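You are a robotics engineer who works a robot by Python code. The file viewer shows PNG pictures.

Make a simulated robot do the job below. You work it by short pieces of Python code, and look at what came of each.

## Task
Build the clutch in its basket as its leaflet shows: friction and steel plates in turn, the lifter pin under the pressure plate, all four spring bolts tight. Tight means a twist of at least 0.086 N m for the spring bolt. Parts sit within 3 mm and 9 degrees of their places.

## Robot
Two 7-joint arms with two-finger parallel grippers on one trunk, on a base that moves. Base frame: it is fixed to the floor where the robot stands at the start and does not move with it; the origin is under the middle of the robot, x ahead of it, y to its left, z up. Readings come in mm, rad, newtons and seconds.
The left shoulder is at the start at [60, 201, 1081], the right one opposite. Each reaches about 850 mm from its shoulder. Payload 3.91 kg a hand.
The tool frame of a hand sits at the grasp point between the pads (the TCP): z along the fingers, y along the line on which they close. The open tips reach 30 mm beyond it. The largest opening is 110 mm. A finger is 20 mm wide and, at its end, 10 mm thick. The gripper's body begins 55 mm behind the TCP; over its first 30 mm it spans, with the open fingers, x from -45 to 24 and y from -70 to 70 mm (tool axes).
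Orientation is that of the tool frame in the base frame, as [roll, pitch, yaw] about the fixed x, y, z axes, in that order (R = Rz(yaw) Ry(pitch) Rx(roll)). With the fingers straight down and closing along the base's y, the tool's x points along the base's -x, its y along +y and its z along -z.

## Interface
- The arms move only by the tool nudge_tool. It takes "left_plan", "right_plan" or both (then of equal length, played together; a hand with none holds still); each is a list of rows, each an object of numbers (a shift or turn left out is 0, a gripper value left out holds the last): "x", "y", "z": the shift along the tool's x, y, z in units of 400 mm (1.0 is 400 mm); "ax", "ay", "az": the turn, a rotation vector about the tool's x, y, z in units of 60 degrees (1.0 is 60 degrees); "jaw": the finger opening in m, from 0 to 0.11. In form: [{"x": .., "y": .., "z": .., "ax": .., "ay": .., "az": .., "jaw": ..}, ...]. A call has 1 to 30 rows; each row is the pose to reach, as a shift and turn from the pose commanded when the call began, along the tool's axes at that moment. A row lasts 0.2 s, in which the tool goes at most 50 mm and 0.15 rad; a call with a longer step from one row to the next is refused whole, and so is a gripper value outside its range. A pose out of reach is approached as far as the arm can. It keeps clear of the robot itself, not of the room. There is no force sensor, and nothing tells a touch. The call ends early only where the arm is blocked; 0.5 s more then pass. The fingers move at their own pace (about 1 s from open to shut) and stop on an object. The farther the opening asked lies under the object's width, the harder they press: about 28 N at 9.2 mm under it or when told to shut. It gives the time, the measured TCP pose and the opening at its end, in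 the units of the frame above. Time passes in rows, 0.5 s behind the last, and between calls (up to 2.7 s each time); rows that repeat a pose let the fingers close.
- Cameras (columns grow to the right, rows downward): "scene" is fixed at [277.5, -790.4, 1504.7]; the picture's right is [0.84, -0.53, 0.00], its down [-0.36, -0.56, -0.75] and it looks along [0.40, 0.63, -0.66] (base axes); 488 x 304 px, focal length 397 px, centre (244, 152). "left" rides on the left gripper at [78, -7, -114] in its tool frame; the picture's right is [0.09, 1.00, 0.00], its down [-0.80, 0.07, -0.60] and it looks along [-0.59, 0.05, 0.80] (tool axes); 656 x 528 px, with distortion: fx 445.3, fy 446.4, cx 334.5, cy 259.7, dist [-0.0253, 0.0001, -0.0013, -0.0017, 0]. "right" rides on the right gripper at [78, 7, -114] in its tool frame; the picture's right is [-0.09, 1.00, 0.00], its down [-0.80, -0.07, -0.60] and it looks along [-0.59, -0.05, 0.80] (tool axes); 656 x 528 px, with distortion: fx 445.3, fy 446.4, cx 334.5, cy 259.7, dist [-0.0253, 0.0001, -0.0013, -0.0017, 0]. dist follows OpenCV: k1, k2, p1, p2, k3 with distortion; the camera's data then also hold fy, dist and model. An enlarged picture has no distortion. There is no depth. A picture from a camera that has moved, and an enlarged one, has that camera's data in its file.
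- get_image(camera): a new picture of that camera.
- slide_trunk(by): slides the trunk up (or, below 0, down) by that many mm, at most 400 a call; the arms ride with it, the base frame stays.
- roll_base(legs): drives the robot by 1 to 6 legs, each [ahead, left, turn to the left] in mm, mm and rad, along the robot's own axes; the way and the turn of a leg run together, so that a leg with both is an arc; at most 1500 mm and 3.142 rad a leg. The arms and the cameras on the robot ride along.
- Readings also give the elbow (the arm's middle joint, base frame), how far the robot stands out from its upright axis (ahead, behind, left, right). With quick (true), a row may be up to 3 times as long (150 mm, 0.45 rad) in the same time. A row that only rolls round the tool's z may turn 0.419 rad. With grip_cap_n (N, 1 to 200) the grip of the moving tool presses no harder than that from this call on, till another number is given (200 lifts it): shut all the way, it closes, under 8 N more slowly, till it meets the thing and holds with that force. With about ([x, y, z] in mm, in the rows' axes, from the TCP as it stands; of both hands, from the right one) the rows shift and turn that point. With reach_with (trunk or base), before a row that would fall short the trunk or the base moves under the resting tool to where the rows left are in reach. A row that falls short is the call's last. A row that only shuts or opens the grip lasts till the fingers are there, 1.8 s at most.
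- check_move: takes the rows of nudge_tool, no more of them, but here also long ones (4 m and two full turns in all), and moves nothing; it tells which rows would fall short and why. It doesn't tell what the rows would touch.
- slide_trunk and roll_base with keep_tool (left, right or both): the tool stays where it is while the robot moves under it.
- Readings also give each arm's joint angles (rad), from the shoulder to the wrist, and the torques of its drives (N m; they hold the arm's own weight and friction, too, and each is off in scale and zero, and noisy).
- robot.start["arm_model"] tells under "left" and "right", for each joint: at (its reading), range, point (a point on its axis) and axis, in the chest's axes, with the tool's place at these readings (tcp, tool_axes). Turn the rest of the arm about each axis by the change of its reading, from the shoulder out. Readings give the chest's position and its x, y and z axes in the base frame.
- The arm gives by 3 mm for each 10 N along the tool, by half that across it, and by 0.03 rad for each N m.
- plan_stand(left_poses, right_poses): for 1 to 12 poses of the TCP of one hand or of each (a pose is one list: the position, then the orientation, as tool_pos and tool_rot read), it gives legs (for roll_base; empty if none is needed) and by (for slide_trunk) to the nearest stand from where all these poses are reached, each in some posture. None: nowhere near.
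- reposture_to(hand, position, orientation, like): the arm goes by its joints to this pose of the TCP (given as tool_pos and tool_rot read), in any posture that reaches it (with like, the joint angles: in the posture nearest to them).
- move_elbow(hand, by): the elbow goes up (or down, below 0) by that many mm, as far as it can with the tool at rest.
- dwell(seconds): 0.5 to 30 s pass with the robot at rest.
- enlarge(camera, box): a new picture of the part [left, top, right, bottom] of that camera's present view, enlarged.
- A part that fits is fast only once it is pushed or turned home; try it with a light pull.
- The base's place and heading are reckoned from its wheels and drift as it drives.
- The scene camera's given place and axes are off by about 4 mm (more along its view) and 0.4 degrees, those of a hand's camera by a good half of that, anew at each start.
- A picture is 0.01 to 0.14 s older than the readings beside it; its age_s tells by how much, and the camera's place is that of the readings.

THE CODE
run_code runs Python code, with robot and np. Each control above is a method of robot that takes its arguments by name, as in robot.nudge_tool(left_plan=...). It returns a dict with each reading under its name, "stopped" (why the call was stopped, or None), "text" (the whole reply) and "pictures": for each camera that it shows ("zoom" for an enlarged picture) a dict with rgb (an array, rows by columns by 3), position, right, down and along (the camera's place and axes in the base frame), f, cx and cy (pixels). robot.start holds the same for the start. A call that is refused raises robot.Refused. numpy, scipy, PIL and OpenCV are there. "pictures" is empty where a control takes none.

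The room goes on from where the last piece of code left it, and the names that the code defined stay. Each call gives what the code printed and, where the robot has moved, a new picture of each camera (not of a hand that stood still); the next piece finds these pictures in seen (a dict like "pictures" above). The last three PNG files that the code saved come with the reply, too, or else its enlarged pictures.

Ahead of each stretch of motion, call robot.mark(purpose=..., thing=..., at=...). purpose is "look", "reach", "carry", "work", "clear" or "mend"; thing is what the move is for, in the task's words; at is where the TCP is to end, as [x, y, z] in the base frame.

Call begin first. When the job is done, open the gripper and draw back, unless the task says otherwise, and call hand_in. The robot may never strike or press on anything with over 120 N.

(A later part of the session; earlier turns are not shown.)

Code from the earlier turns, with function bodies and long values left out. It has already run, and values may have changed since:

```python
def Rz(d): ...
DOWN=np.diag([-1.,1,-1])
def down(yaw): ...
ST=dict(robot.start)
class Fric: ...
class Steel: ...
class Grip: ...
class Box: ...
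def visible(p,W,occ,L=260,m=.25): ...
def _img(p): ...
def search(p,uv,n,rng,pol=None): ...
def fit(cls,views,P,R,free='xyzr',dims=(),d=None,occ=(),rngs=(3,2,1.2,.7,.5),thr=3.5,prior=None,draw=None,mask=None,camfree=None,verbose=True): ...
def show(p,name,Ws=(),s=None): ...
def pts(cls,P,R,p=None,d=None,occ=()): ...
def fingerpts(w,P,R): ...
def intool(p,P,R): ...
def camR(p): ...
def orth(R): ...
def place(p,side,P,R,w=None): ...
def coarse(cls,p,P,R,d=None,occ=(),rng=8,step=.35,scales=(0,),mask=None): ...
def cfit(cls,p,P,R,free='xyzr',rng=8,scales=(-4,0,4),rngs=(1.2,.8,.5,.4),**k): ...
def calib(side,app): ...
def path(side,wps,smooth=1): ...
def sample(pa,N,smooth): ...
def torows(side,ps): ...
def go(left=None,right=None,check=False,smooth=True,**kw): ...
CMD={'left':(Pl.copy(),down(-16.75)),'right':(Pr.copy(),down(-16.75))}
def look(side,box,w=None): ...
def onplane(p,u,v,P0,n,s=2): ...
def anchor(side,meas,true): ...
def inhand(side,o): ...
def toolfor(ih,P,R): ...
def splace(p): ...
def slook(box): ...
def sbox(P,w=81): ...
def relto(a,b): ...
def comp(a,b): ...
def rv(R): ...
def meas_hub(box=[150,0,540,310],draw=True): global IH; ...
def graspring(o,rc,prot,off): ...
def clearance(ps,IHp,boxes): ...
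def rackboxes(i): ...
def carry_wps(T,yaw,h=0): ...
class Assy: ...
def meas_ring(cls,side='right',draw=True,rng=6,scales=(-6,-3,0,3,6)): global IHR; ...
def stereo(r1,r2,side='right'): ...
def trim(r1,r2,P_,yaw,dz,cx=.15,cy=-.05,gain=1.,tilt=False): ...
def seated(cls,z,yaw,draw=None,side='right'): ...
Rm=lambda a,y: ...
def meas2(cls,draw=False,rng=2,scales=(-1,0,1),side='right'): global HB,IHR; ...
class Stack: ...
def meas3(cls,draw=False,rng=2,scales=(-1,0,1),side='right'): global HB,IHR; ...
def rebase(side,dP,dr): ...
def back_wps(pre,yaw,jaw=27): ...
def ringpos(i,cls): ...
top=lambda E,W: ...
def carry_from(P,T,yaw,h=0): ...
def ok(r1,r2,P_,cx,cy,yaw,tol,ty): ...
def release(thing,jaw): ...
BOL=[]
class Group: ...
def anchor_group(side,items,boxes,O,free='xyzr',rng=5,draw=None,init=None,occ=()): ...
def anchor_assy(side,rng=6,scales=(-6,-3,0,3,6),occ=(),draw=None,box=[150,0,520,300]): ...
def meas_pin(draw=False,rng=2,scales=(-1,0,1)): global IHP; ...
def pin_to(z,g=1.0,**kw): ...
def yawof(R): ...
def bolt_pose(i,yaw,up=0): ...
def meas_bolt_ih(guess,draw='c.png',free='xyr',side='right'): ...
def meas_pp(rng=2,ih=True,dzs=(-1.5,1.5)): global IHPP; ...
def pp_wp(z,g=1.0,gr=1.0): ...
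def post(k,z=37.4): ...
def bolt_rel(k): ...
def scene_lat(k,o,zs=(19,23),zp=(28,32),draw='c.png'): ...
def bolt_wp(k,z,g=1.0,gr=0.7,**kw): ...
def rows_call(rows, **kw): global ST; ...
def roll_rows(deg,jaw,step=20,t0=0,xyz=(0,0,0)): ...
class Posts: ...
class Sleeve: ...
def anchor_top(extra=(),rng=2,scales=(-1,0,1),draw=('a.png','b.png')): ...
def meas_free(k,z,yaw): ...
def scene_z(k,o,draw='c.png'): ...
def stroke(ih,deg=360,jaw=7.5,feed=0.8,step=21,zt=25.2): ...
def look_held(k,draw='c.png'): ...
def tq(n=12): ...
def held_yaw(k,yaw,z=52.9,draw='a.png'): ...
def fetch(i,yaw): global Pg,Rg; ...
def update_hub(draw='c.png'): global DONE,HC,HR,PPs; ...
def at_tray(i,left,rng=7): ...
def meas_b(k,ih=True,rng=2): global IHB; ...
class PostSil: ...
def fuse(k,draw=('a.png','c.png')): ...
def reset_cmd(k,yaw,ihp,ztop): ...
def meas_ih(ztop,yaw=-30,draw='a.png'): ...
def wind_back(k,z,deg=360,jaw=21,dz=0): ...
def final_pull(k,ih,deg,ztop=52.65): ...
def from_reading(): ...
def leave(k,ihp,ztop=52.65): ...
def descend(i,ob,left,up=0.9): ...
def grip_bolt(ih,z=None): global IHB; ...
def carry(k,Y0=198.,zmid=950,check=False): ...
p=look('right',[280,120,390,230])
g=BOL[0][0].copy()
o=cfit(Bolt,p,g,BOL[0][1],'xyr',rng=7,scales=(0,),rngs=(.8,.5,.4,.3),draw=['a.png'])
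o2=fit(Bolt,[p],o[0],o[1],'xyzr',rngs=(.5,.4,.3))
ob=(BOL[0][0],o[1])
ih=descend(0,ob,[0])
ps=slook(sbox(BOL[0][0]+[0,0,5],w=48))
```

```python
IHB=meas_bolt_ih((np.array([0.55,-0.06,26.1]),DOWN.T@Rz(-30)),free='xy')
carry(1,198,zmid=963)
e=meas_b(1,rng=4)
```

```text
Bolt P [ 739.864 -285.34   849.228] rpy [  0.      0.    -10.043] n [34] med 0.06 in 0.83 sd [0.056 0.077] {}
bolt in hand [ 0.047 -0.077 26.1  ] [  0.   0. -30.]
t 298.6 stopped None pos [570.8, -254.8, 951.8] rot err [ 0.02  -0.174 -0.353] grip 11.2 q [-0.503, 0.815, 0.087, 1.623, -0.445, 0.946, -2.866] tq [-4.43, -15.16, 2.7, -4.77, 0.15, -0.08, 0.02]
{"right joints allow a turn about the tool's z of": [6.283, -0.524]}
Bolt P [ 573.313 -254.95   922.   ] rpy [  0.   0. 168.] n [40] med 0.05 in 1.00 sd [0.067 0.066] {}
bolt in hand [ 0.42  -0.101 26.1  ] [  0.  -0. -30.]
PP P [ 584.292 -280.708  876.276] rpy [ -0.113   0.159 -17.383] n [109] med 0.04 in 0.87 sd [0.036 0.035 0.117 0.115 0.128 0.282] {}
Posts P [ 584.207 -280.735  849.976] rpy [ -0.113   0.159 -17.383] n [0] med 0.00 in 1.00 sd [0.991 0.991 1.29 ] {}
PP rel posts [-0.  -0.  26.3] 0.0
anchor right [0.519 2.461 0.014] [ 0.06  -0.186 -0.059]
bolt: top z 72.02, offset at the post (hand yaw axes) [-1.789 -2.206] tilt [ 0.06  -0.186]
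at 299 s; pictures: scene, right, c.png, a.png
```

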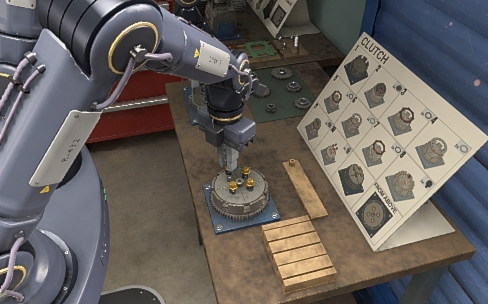

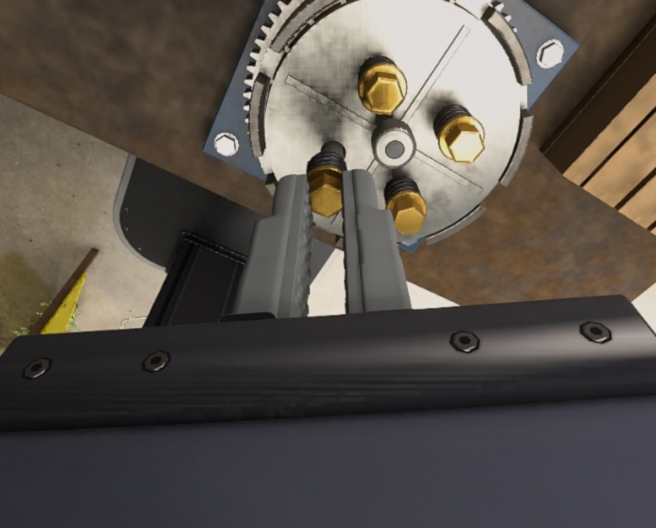

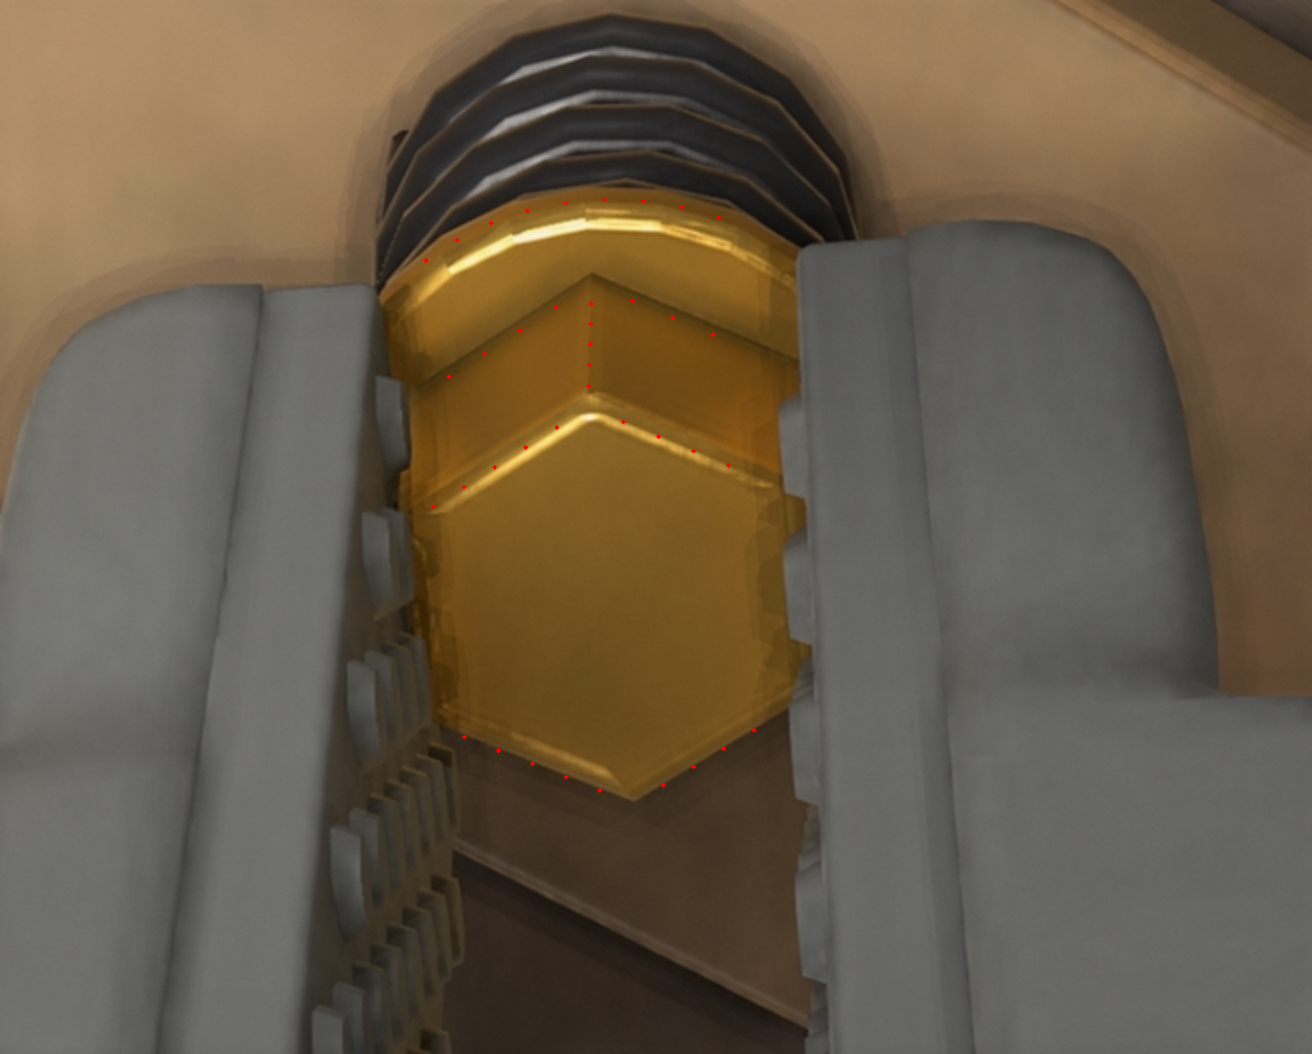

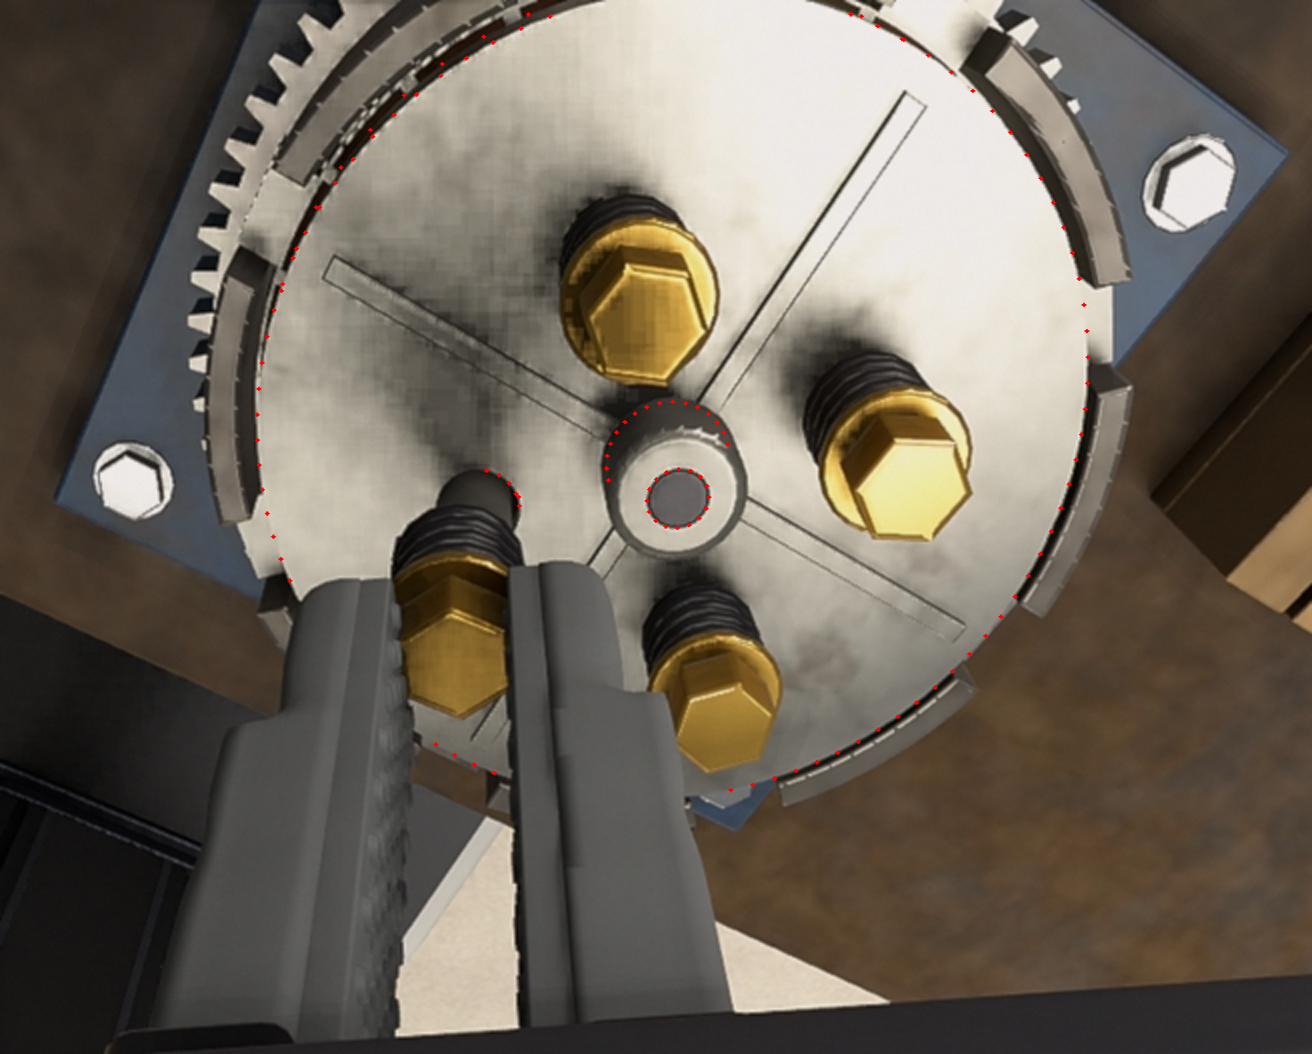

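```python
rebase('right',np.array([-0.5,-1.0,0]),[0,0,0])
DONE=[(post(2,52.65),Rz(29.0)),(post(0,52.65),Rz(-53.5)),(post(3,52.65),Rz(-50))]
def bolts_check(draw='b.png'):
    p=look('right',[330,40,510,250]);out=[]
    occ=[(Grip,dict(w=ST['right_grip_width']),*CMD['right'])]
    d=dict(items=[(Bolt,P_-post(1,52.65),R_) for P_,R_ in DONE])
    o=fit(Group,[p],post(1,52.65),np.eye(3),'xyzr',d=d,rngs=(1.2,.8,.5,.4),draw=[draw],occ=occ)
    print('post 1 by the bolts',o[0]-post(1,52.65),rv(o[1]));return o
o=bolts_check()
e=fuse(1)
o=bolts_check()
```

```text
Group P [ 572.818 -255.547  903.211] rpy [ 0.     0.    -0.158] n [240] med 0.09 in 0.91 sd [0.066 0.062 0.179 0.057] {}
post 1 by the bolts [-0.148 -0.46   0.561] [ 0.     0.    -0.158]
Bolt P [ 573.712 -256.329  920.065] rpy [ -0.098   0.169 167.941] n [39] med 0.10 in 0.83 sd [0.078 0.109] {}
along hand ray 2.41 miss [ 1.801 -1.862 -0.785]
bolt: top z 69.52, offset at the post (hand yaw axes) [-0.413 -0.386] tilt [ 0.06  -0.186]
Group P [ 572.975 -255.908  903.116] rpy [0.    0.    0.404] n [218] med 0.09 in 0.80 sd [0.07  0.067 0.204 0.051] {}
post 1 by the bolts [ 0.009 -0.82   0.466] [0.    0.    0.404]
at 299 s; pictures: c.png, a.png, b.png
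```

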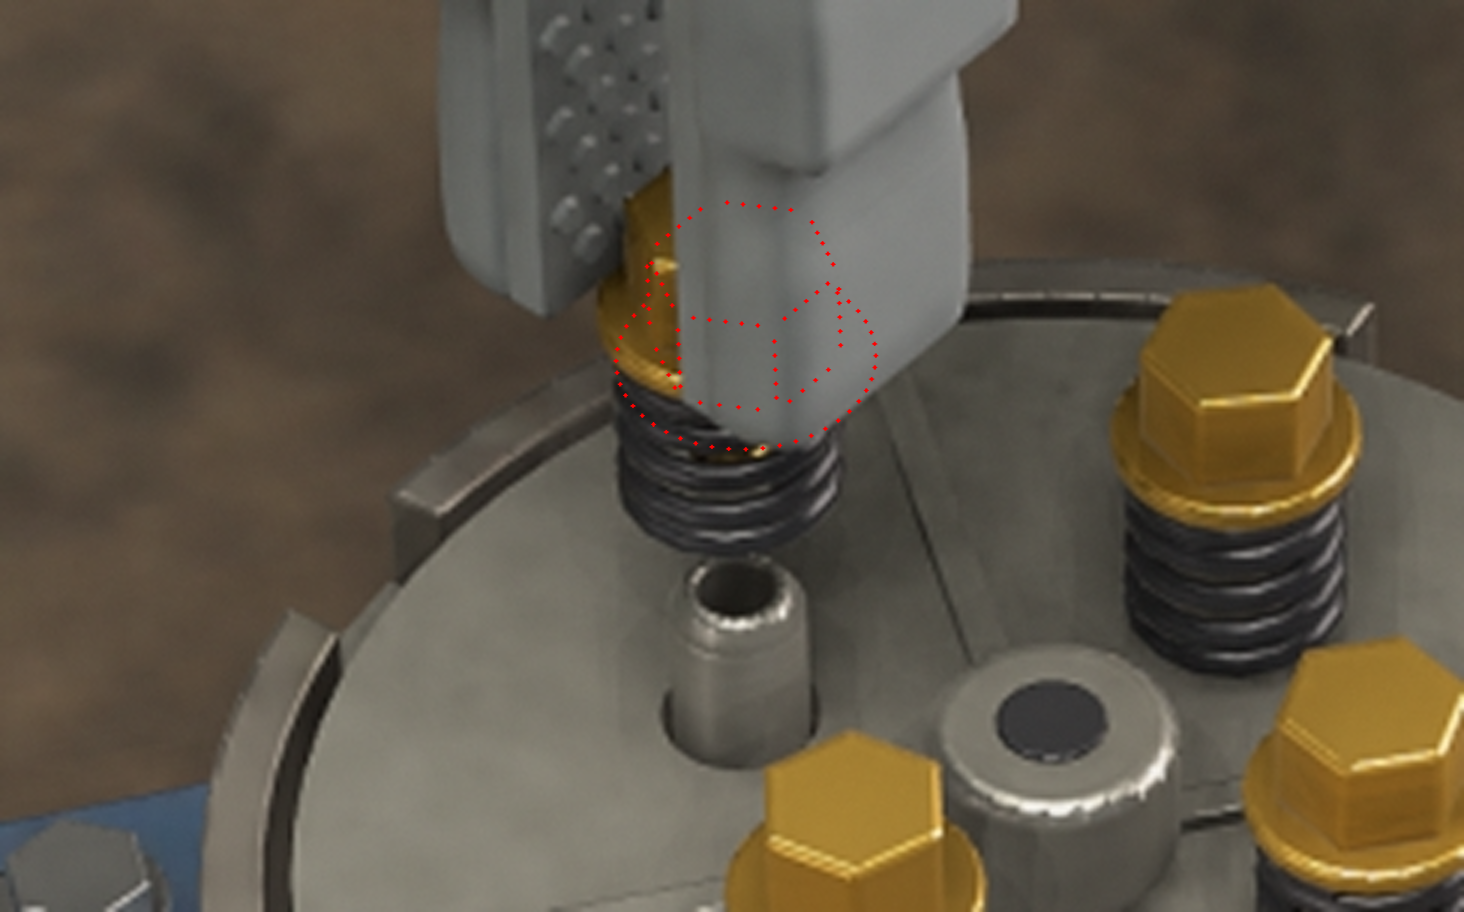

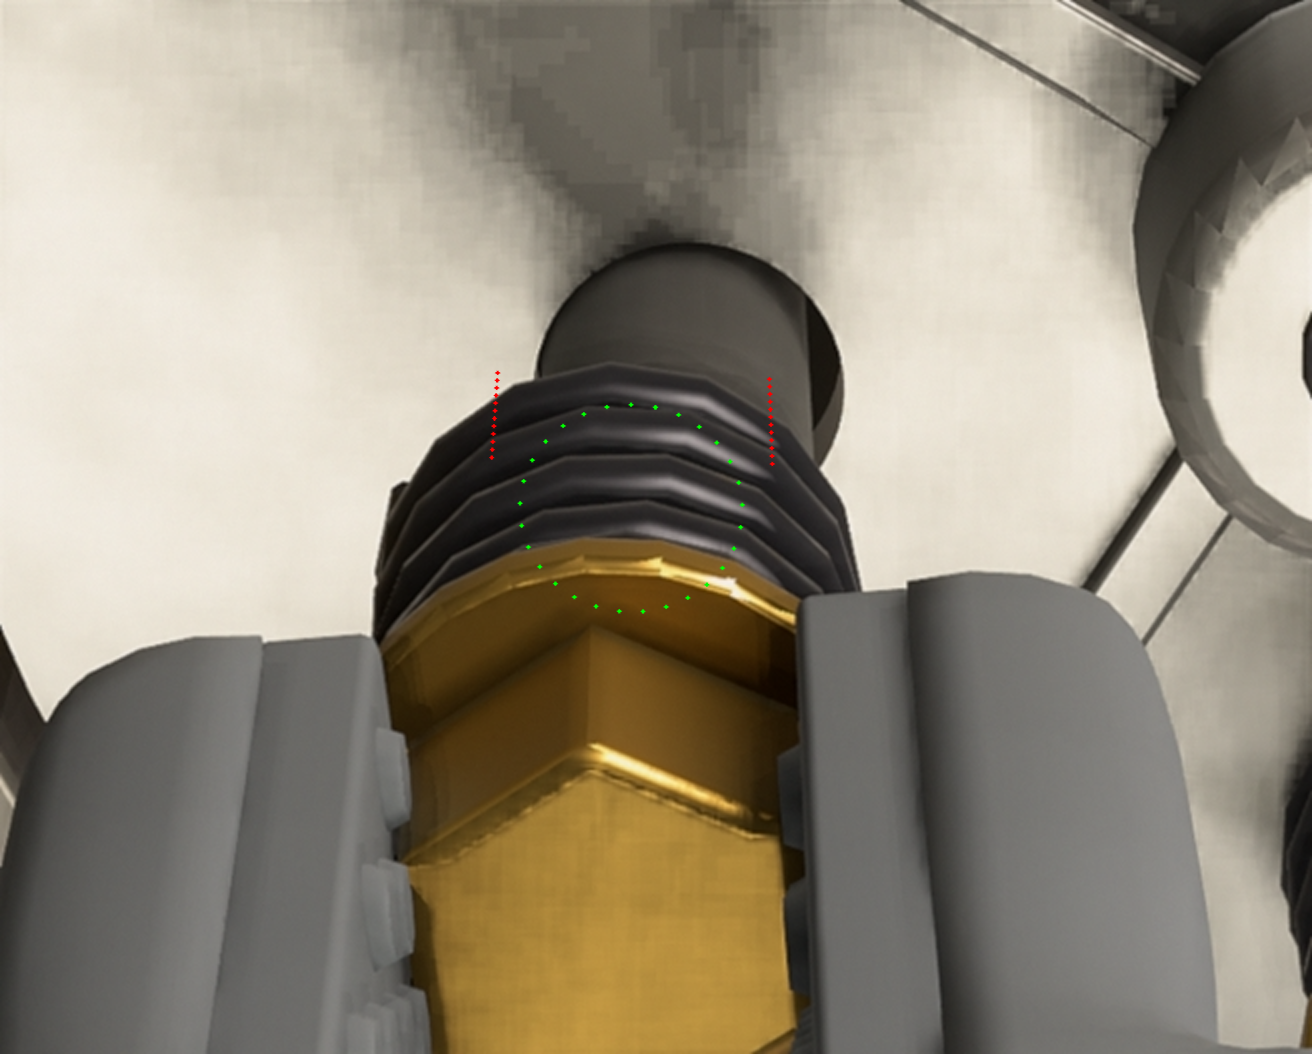

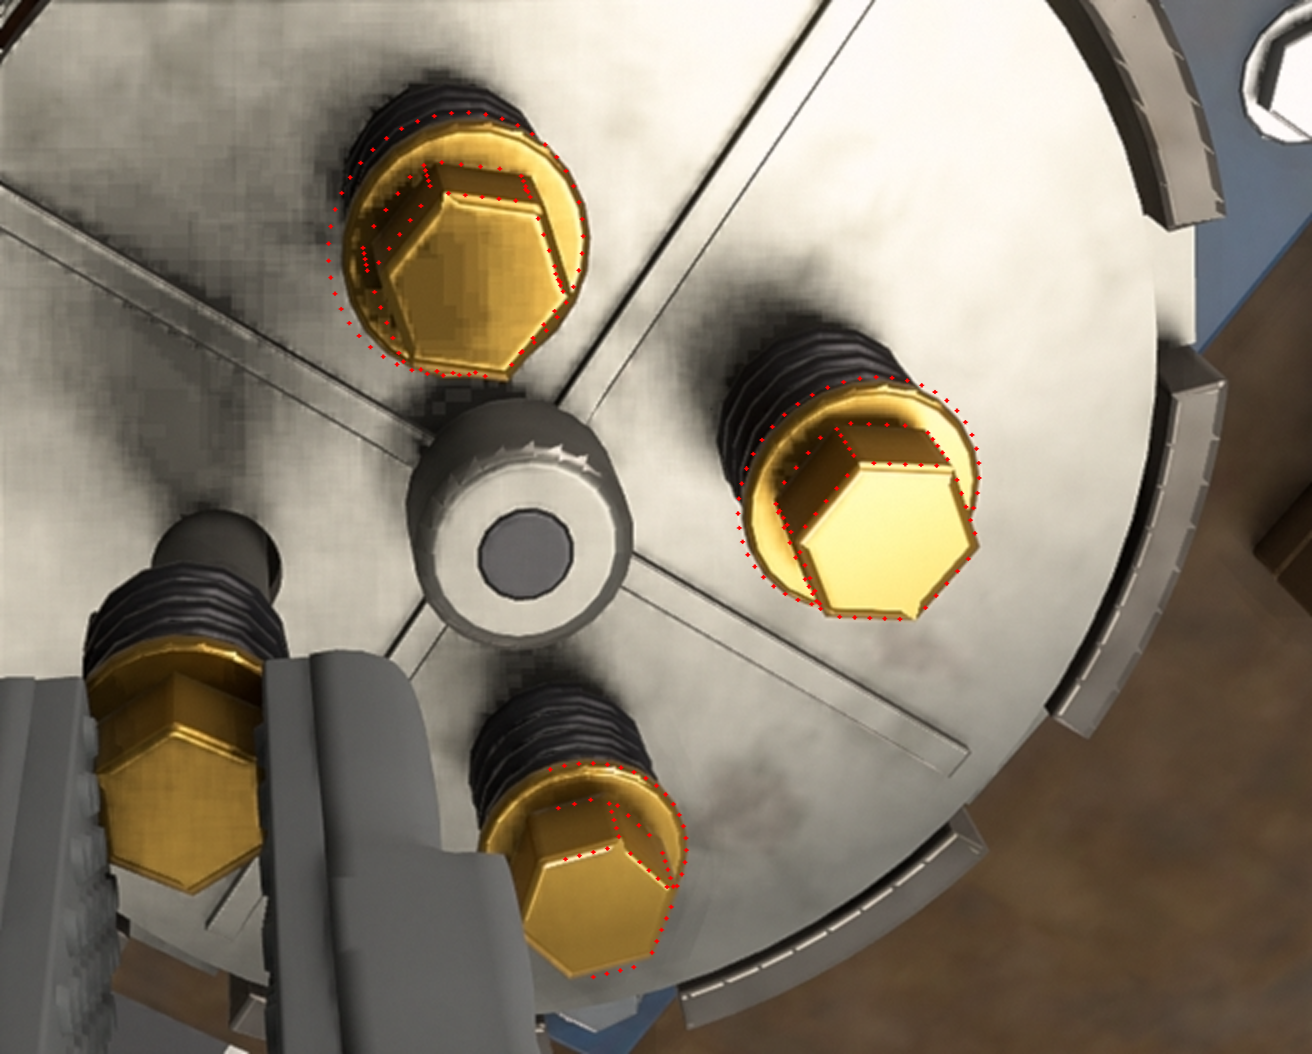

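```python
e=meas_b(1,ih=False,rng=4)
rebase('right',np.array([-0.35,-0.55,-0.5]),[0,0,0])
o=bolts_check()
anchor('right',o[:2],(post(1,52.65),np.eye(3)))
e=bolt_rel(1)
def overlay(k,draw=('a.png','c.png')):
    p=look('right',[280,120,380,210]);o=comp(CMD['right'],IHB)
    E=PostSil.edges(dict(PostSil.d,eye=p['position']-post(k,0)))[:,:3]+post(k,0)
    ring=np.array([post(k)+3.9*np.array([np.cos(t),np.sin(t),0]) for t in np.linspace(0,6.28,30)])
    show(p,draw[0],[E,ring])
    ps=slook(sbox(post(k,50),w=48))
    cir=lambda c,r:np.array([c+r*np.array([np.cos(t),np.sin(t),0]) for t in np.linspace(0,6.28,40)])
    Eb=Bolt.edges(dict(Bolt.d,eye=o[1].T@(ps['position']-o[0])))[:,:3]@o[1].T+o[0]
    show(ps,draw[1],[Eb+[0.14,0.11,0],ring+[0.14,0.11,0]])
overlay(1)
```

```text
PP P [ 584.878 -279.906  873.95 ] rpy [ -0.839   0.528 -15.958] n [88] med 0.06 in 0.84 sd [0.056 0.049 0.166 0.159 0.166 0.306] {}
Posts P [ 584.539 -280.21   847.653] rpy [ -0.839   0.528 -15.958] n [0] med 0.00 in 1.00 sd [0.991 0.991 1.29 ] {}
PP rel posts [-0.  -0.  26.3] 0.0
anchor right [-0.152  1.227  2.472] [ 0.652 -0.747 -1.488]
bolt: top z 72.00, offset at the post (hand yaw axes) [-1.368 -1.938] tilt [ 0.698 -0.942]
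Group P [ 573.028 -254.809  903.656] rpy [ 0.     0.    -0.978] n [211] med 0.10 in 0.84 sd [0.071 0.064 0.18  0.064] {}
post 1 by the bolts [0.063 0.279 1.006] [ 0.     0.    -0.978]
anchor right [-0.073 -0.293 -1.006] [0.    0.    0.978]
bolt: top z 70.50, offset at the post (hand yaw axes) [-0.738 -1.26 ] tilt [ 0.714 -0.93 ]
at 299 s; pictures: b.png, a.png, c.png
```

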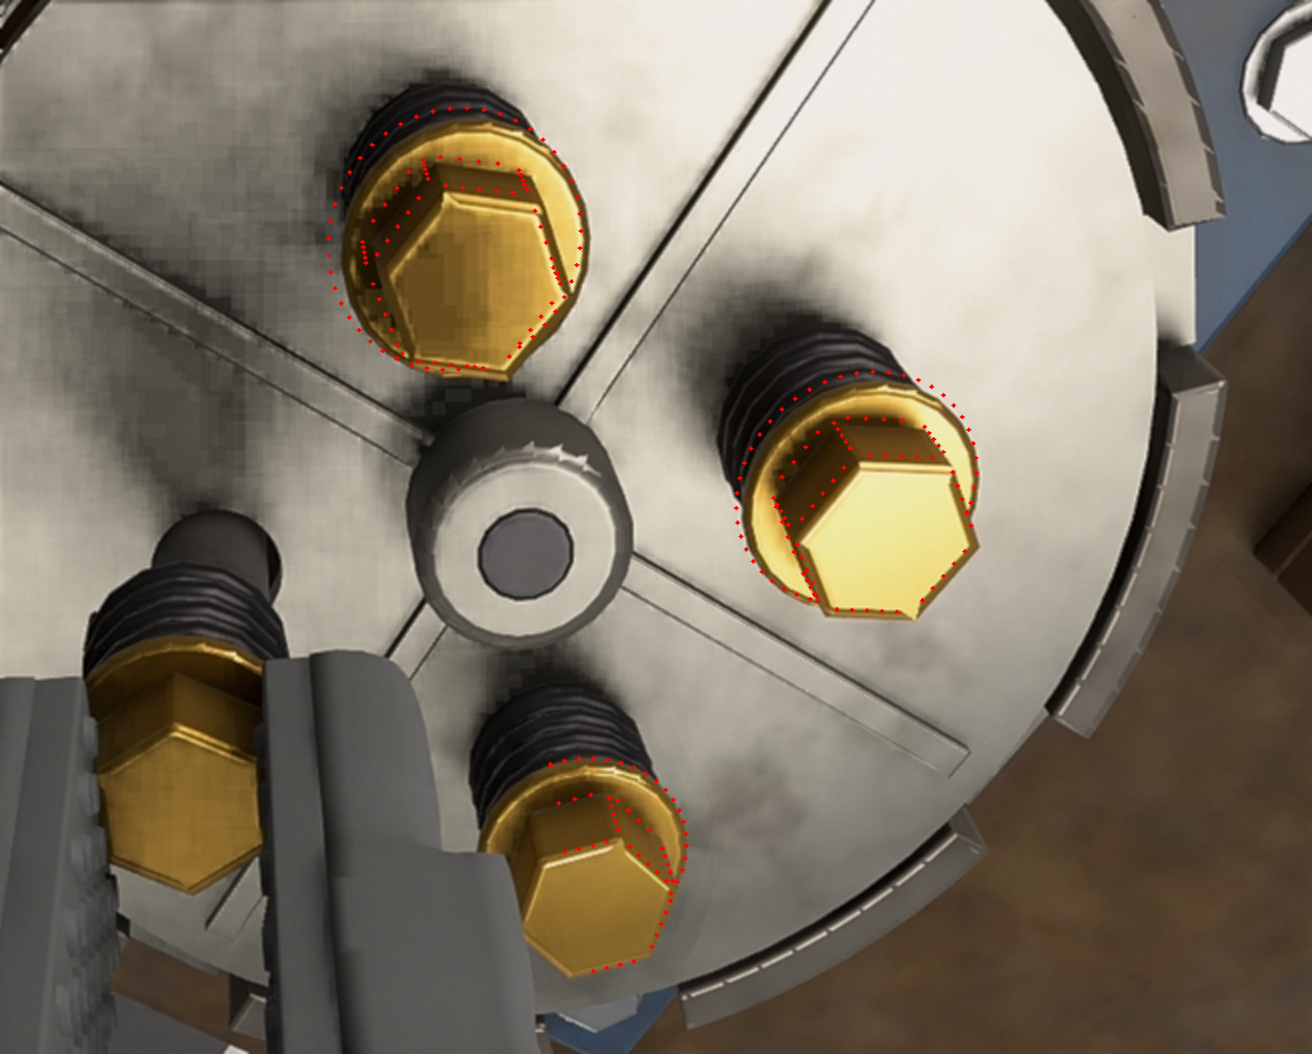

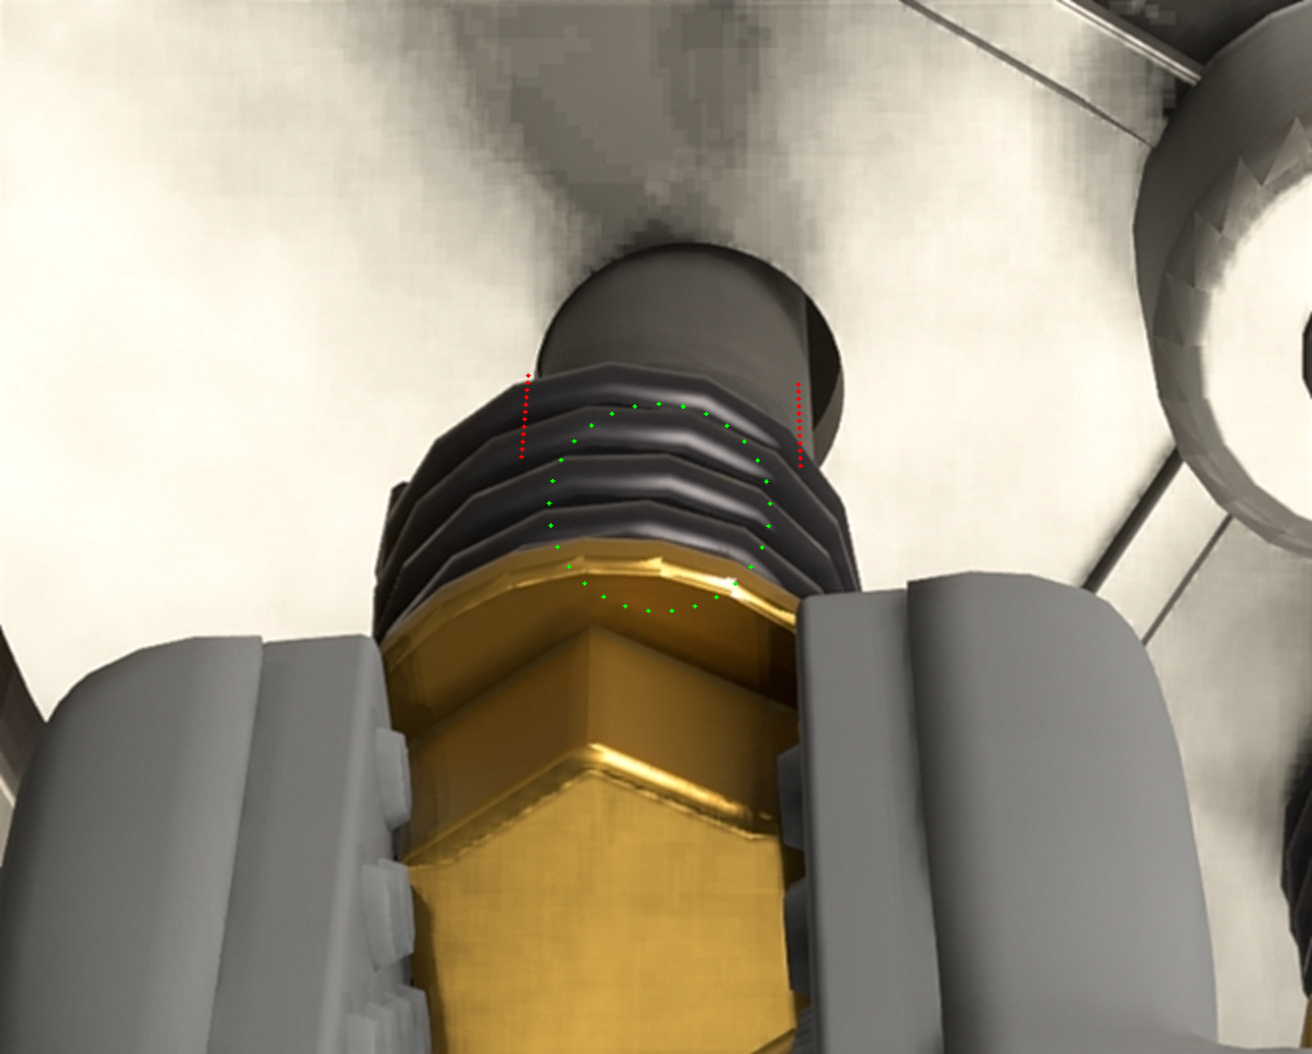

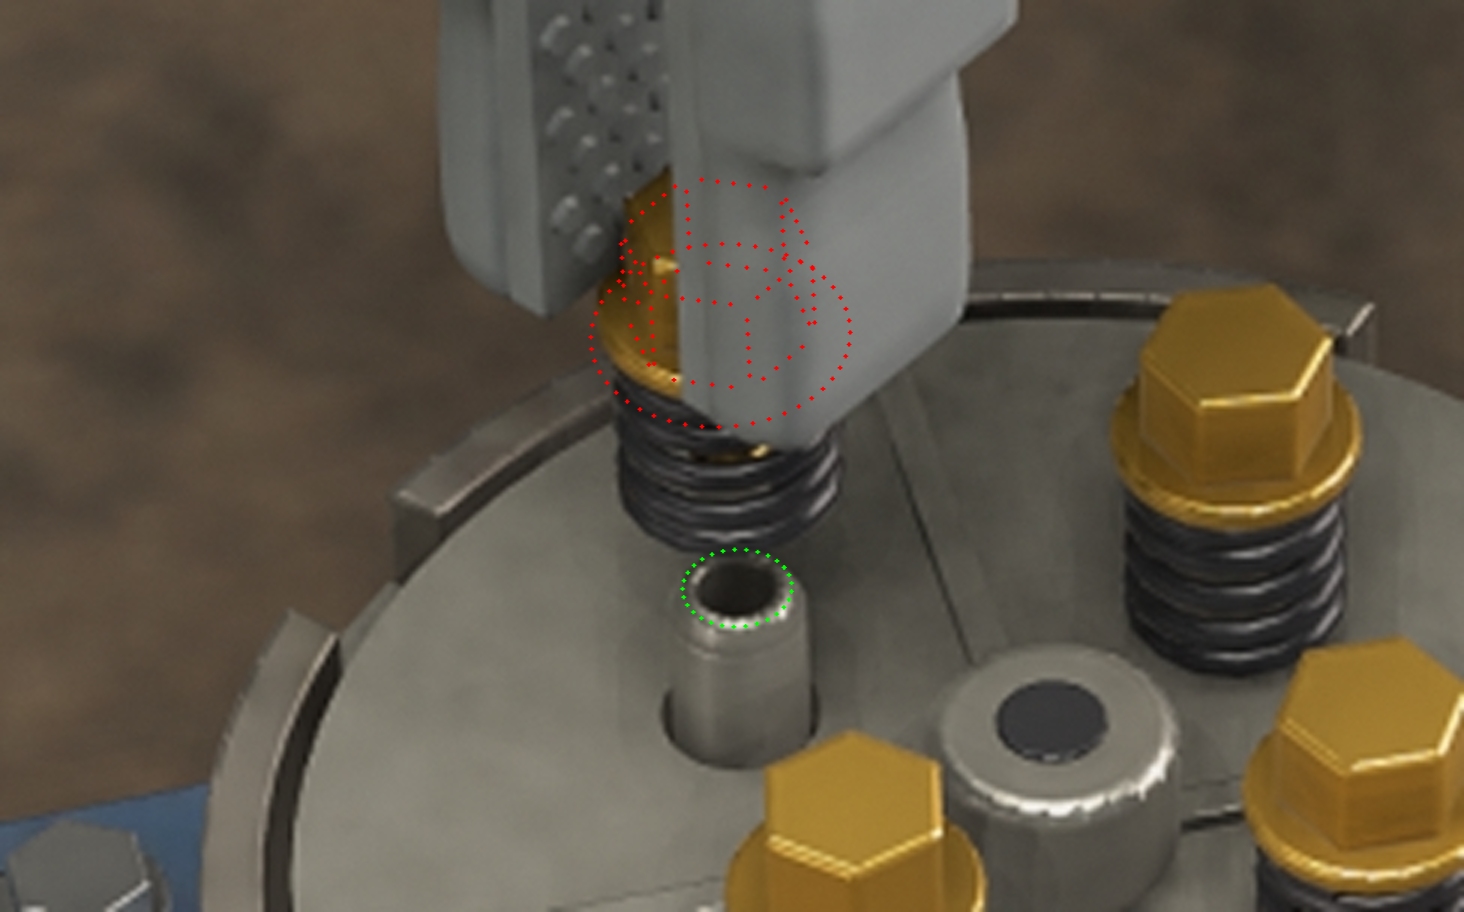

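```python
R=down(198.);off=Rz(198.)@np.array([-1.2,-1.6,0])
CMD['right']=(post(1,72.1)+off-R@IHB[0],R)
p=look('right',[330,40,510,250]);occ=[(Grip,dict(w=ST['right_grip_width']),*CMD['right'])]
for P_,R_ in DONE:
    o=cfit(Bolt,p,P_,R_,'xyr',occ=occ,rng=1.5,scales=(0,),rngs=(.8,.5,.4,.3),verbose=False)
    v=o[0]-p['position'];o=fit(Bolt,[p],o[0]+v*(P_[2]-o[0][2])/v[2],o[1],'xyr',occ=occ,rngs=(.4,.3))
    print('   ',o[0]-P_,yawof(o[1]))
o=comp(CMD['right'],IHB);ps=slook(sbox(post(1,50),w=48))
s=cfit(Bolt,ps,o[0],o[1],'xy',occ=occ,rng=1.5,scales=(0,),rngs=(.8,.5,.4,.3),draw=['b.png']);print(s[0]-o[0])
overlay(1)
```

```text
Bolt P [ 561.1   -290.881  902.65 ] rpy [ 0.     0.    32.596] n [46] med 0.09 in 0.96 sd [0.074 0.056 1.755] {}
    [-0.823 -0.647  0.   ] 32.5955634440653
Bolt P [ 607.939 -266.486  902.65 ] rpy [  0.     0.   -54.04] n [98] med 0.08 in 0.96 sd [0.04  0.035 0.461] {}
    [-0.174 -0.356  0.   ] -54.039676220293465
Bolt P [ 596.67  -301.847  902.65 ] rpy [  0.      0.    -50.172] n [95] med 0.08 in 0.96 sd [0.036 0.044 0.478] {}
    [-0.399 -0.571  0.   ] -50.1722993381388
Bolt P [ 573.964 -253.249  921.912] rpy [  0.   0. 168.] n [22] med 0.07 in 0.96 sd [0.069 0.182] {}
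[ 0.351 -0.053 -0.188]
at 299 s; pictures: b.png, a.png, c.png
```

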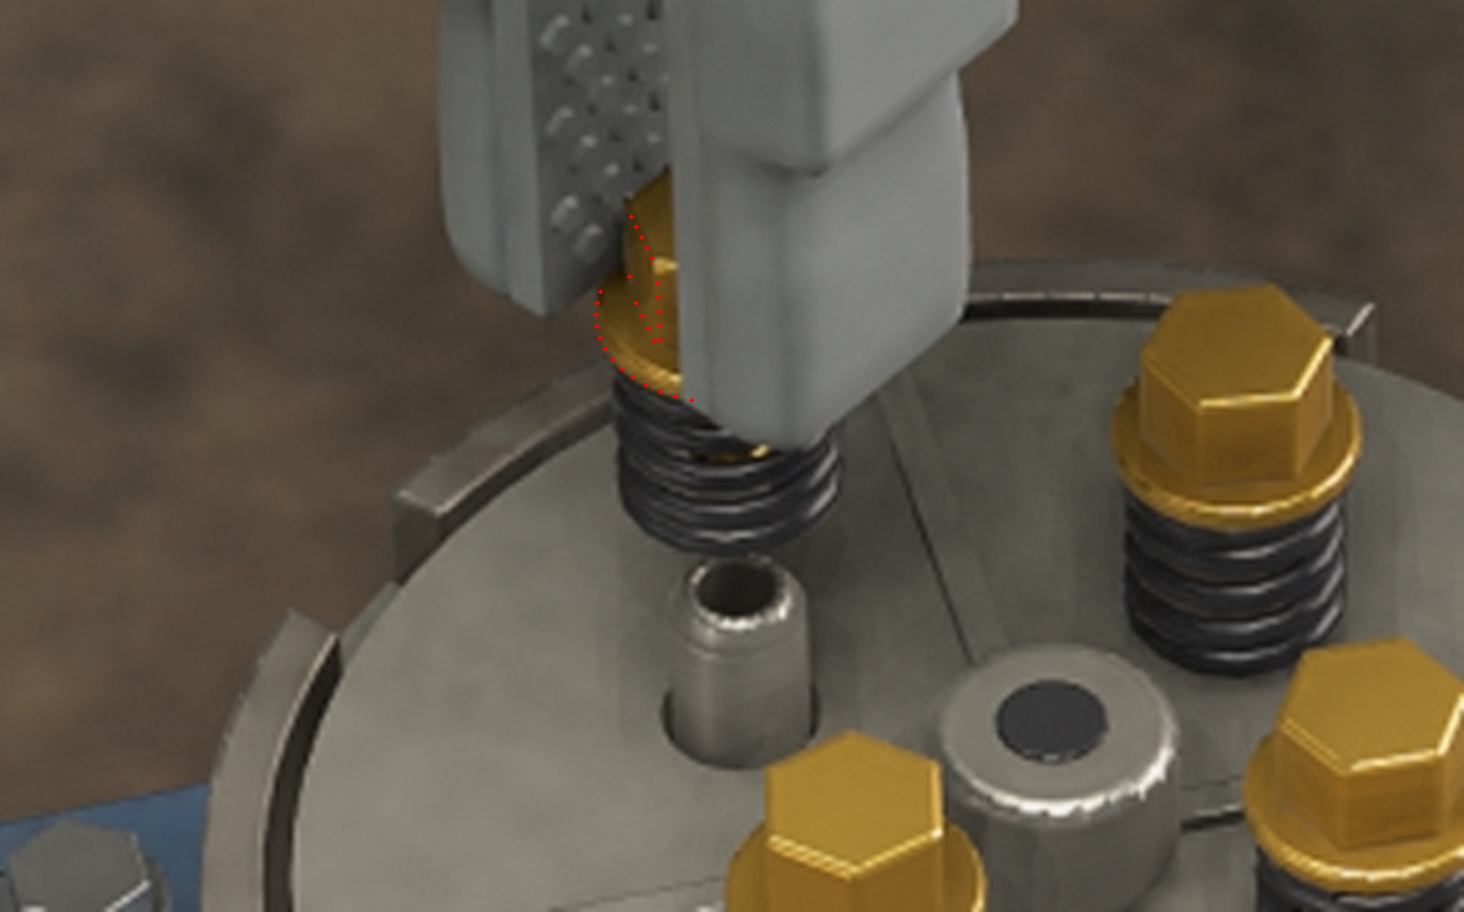

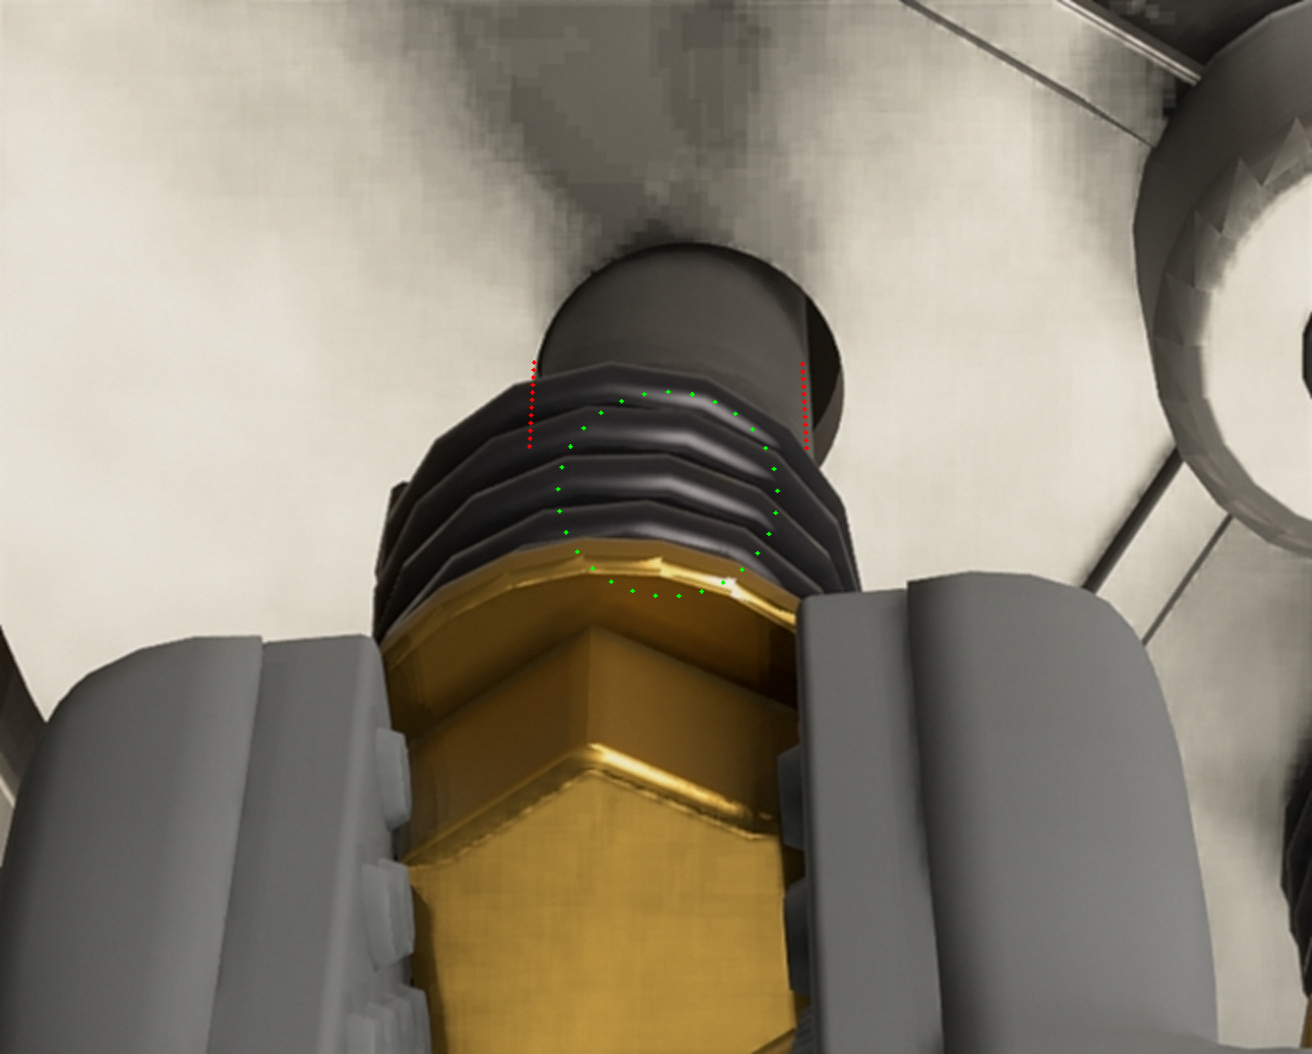

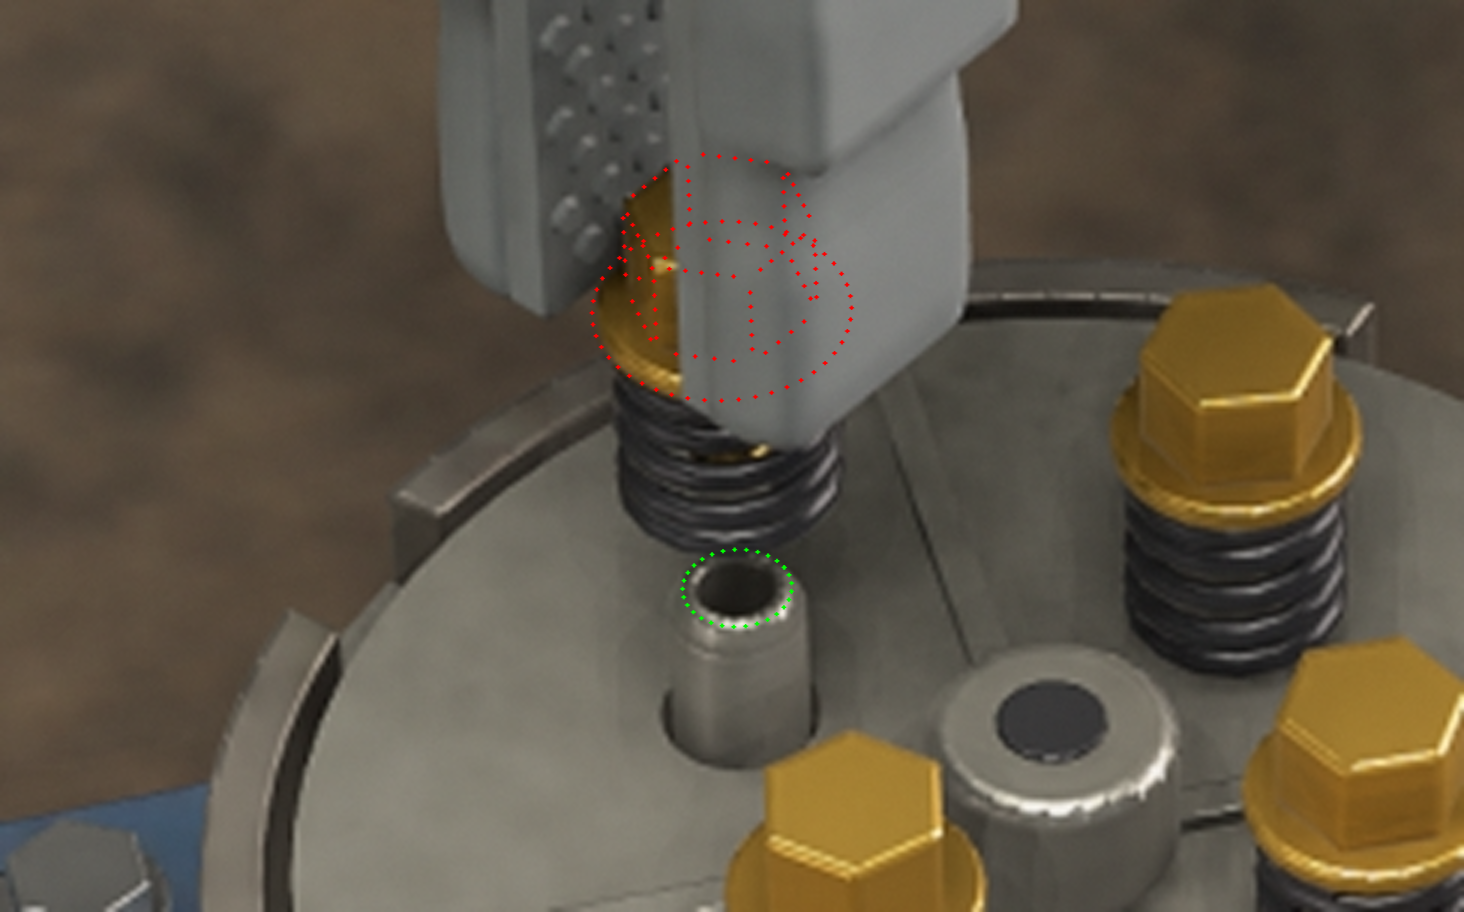

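```python
rebase('right',np.array([0.3,0.2,0]),[0,0,0]);bolt_rel(1)
def meas4(k=1,draw=True):
    # hand camera: the tight bolts and the post's outline; scene camera: the held bolt
    P,R=CMD['right'];occ=[(Grip,dict(w=ST['right_grip_width']),P,R)]
    p=look('right',[330,40,510,250]);E=[]
    for P_,R_ in DONE[1:]:
        o=cfit(Bolt,p,P_,R_,'xyr',occ=occ,rng=2,scales=(0,),rngs=(.8,.5,.4,.3),verbose=False)
        v=o[0]-p['position'];o=fit(Bolt,[p],o[0]+v*(P_[2]-o[0][2])/v[2],o[1],'xyr',occ=occ,rngs=(.4,.3));E.append(o[0]-P_)
    d=-np.mean(E,0);print('hand shift by the bolts',d,E)
    rebase('right',d,[0,0,0]);occ=[(Grip,dict(w=ST['right_grip_width']),*CMD['right'])]
    o=comp(CMD['right'],IHB);ps=slook(sbox(post(k,50),w=48))
    s=cfit(Bolt,ps,o[0],o[1],'xy',occ=occ,rng=1.5,scales=(0,),rngs=(.8,.5,.4,.3),draw=['b.png']);print('scene says',s[0]-o[0]-[.14,.11,0])
    overlay(k);return bolt_rel(k)
robot.mark(purpose='carry',thing='spring bolt',at=[float(v) for v in post(1,56.4+26)])
go(right=[bolt_wp(1,69,.85,0,n=2),bolt_wp(1,66.5,.85,0,n=1)])
e=meas4()
```

```text
bolt: top z 72.10, offset at the post (hand yaw axes) [-1.547 -1.698] tilt [ 0. -0.]
right rows 4 t 299.8 cmd [ 572.74  -254.999  942.6  ] read-cmd [-2.44  -1.201  3.8  ] [ 0.192 -0.3   -0.525] grip 11.2 q [-0.473, 0.822, 0.12, 1.634, -0.482, 0.939, -2.84] tq [-4.48, -15.21, 2.54, -4.64, 0.03, -0.07, 0.0]
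Bolt P [ 608.81  -266.263  902.65 ] rpy [  0.      0.    -54.097] n [102] med 0.07 in 0.95 sd [0.039 0.036 0.515] {}
Bolt P [ 597.809 -301.444  902.65 ] rpy [  0.      0.    -49.986] n [96] med 0.08 in 0.91 sd [0.036 0.042 0.438] {}
hand shift by the bolts [-0.719  0.15  -0.   ] [array([ 0.698, -0.133,  0.   ]), array([ 0.739, -0.168,  0.   ])]
Bolt P [ 572.962 -254.79   917.623] rpy [  0.   0. 168.] n [18] med 0.06 in 0.90 sd [0.07  0.187] {}
scene says [ 0.433 -0.277  1.123]
bolt: top z 66.50, offset at the post (hand yaw axes) [ 0.405 -0.62 ] tilt [ 0. -0.]
at 300 s; pictures: scene, right, b.png, a.png, c.png
```

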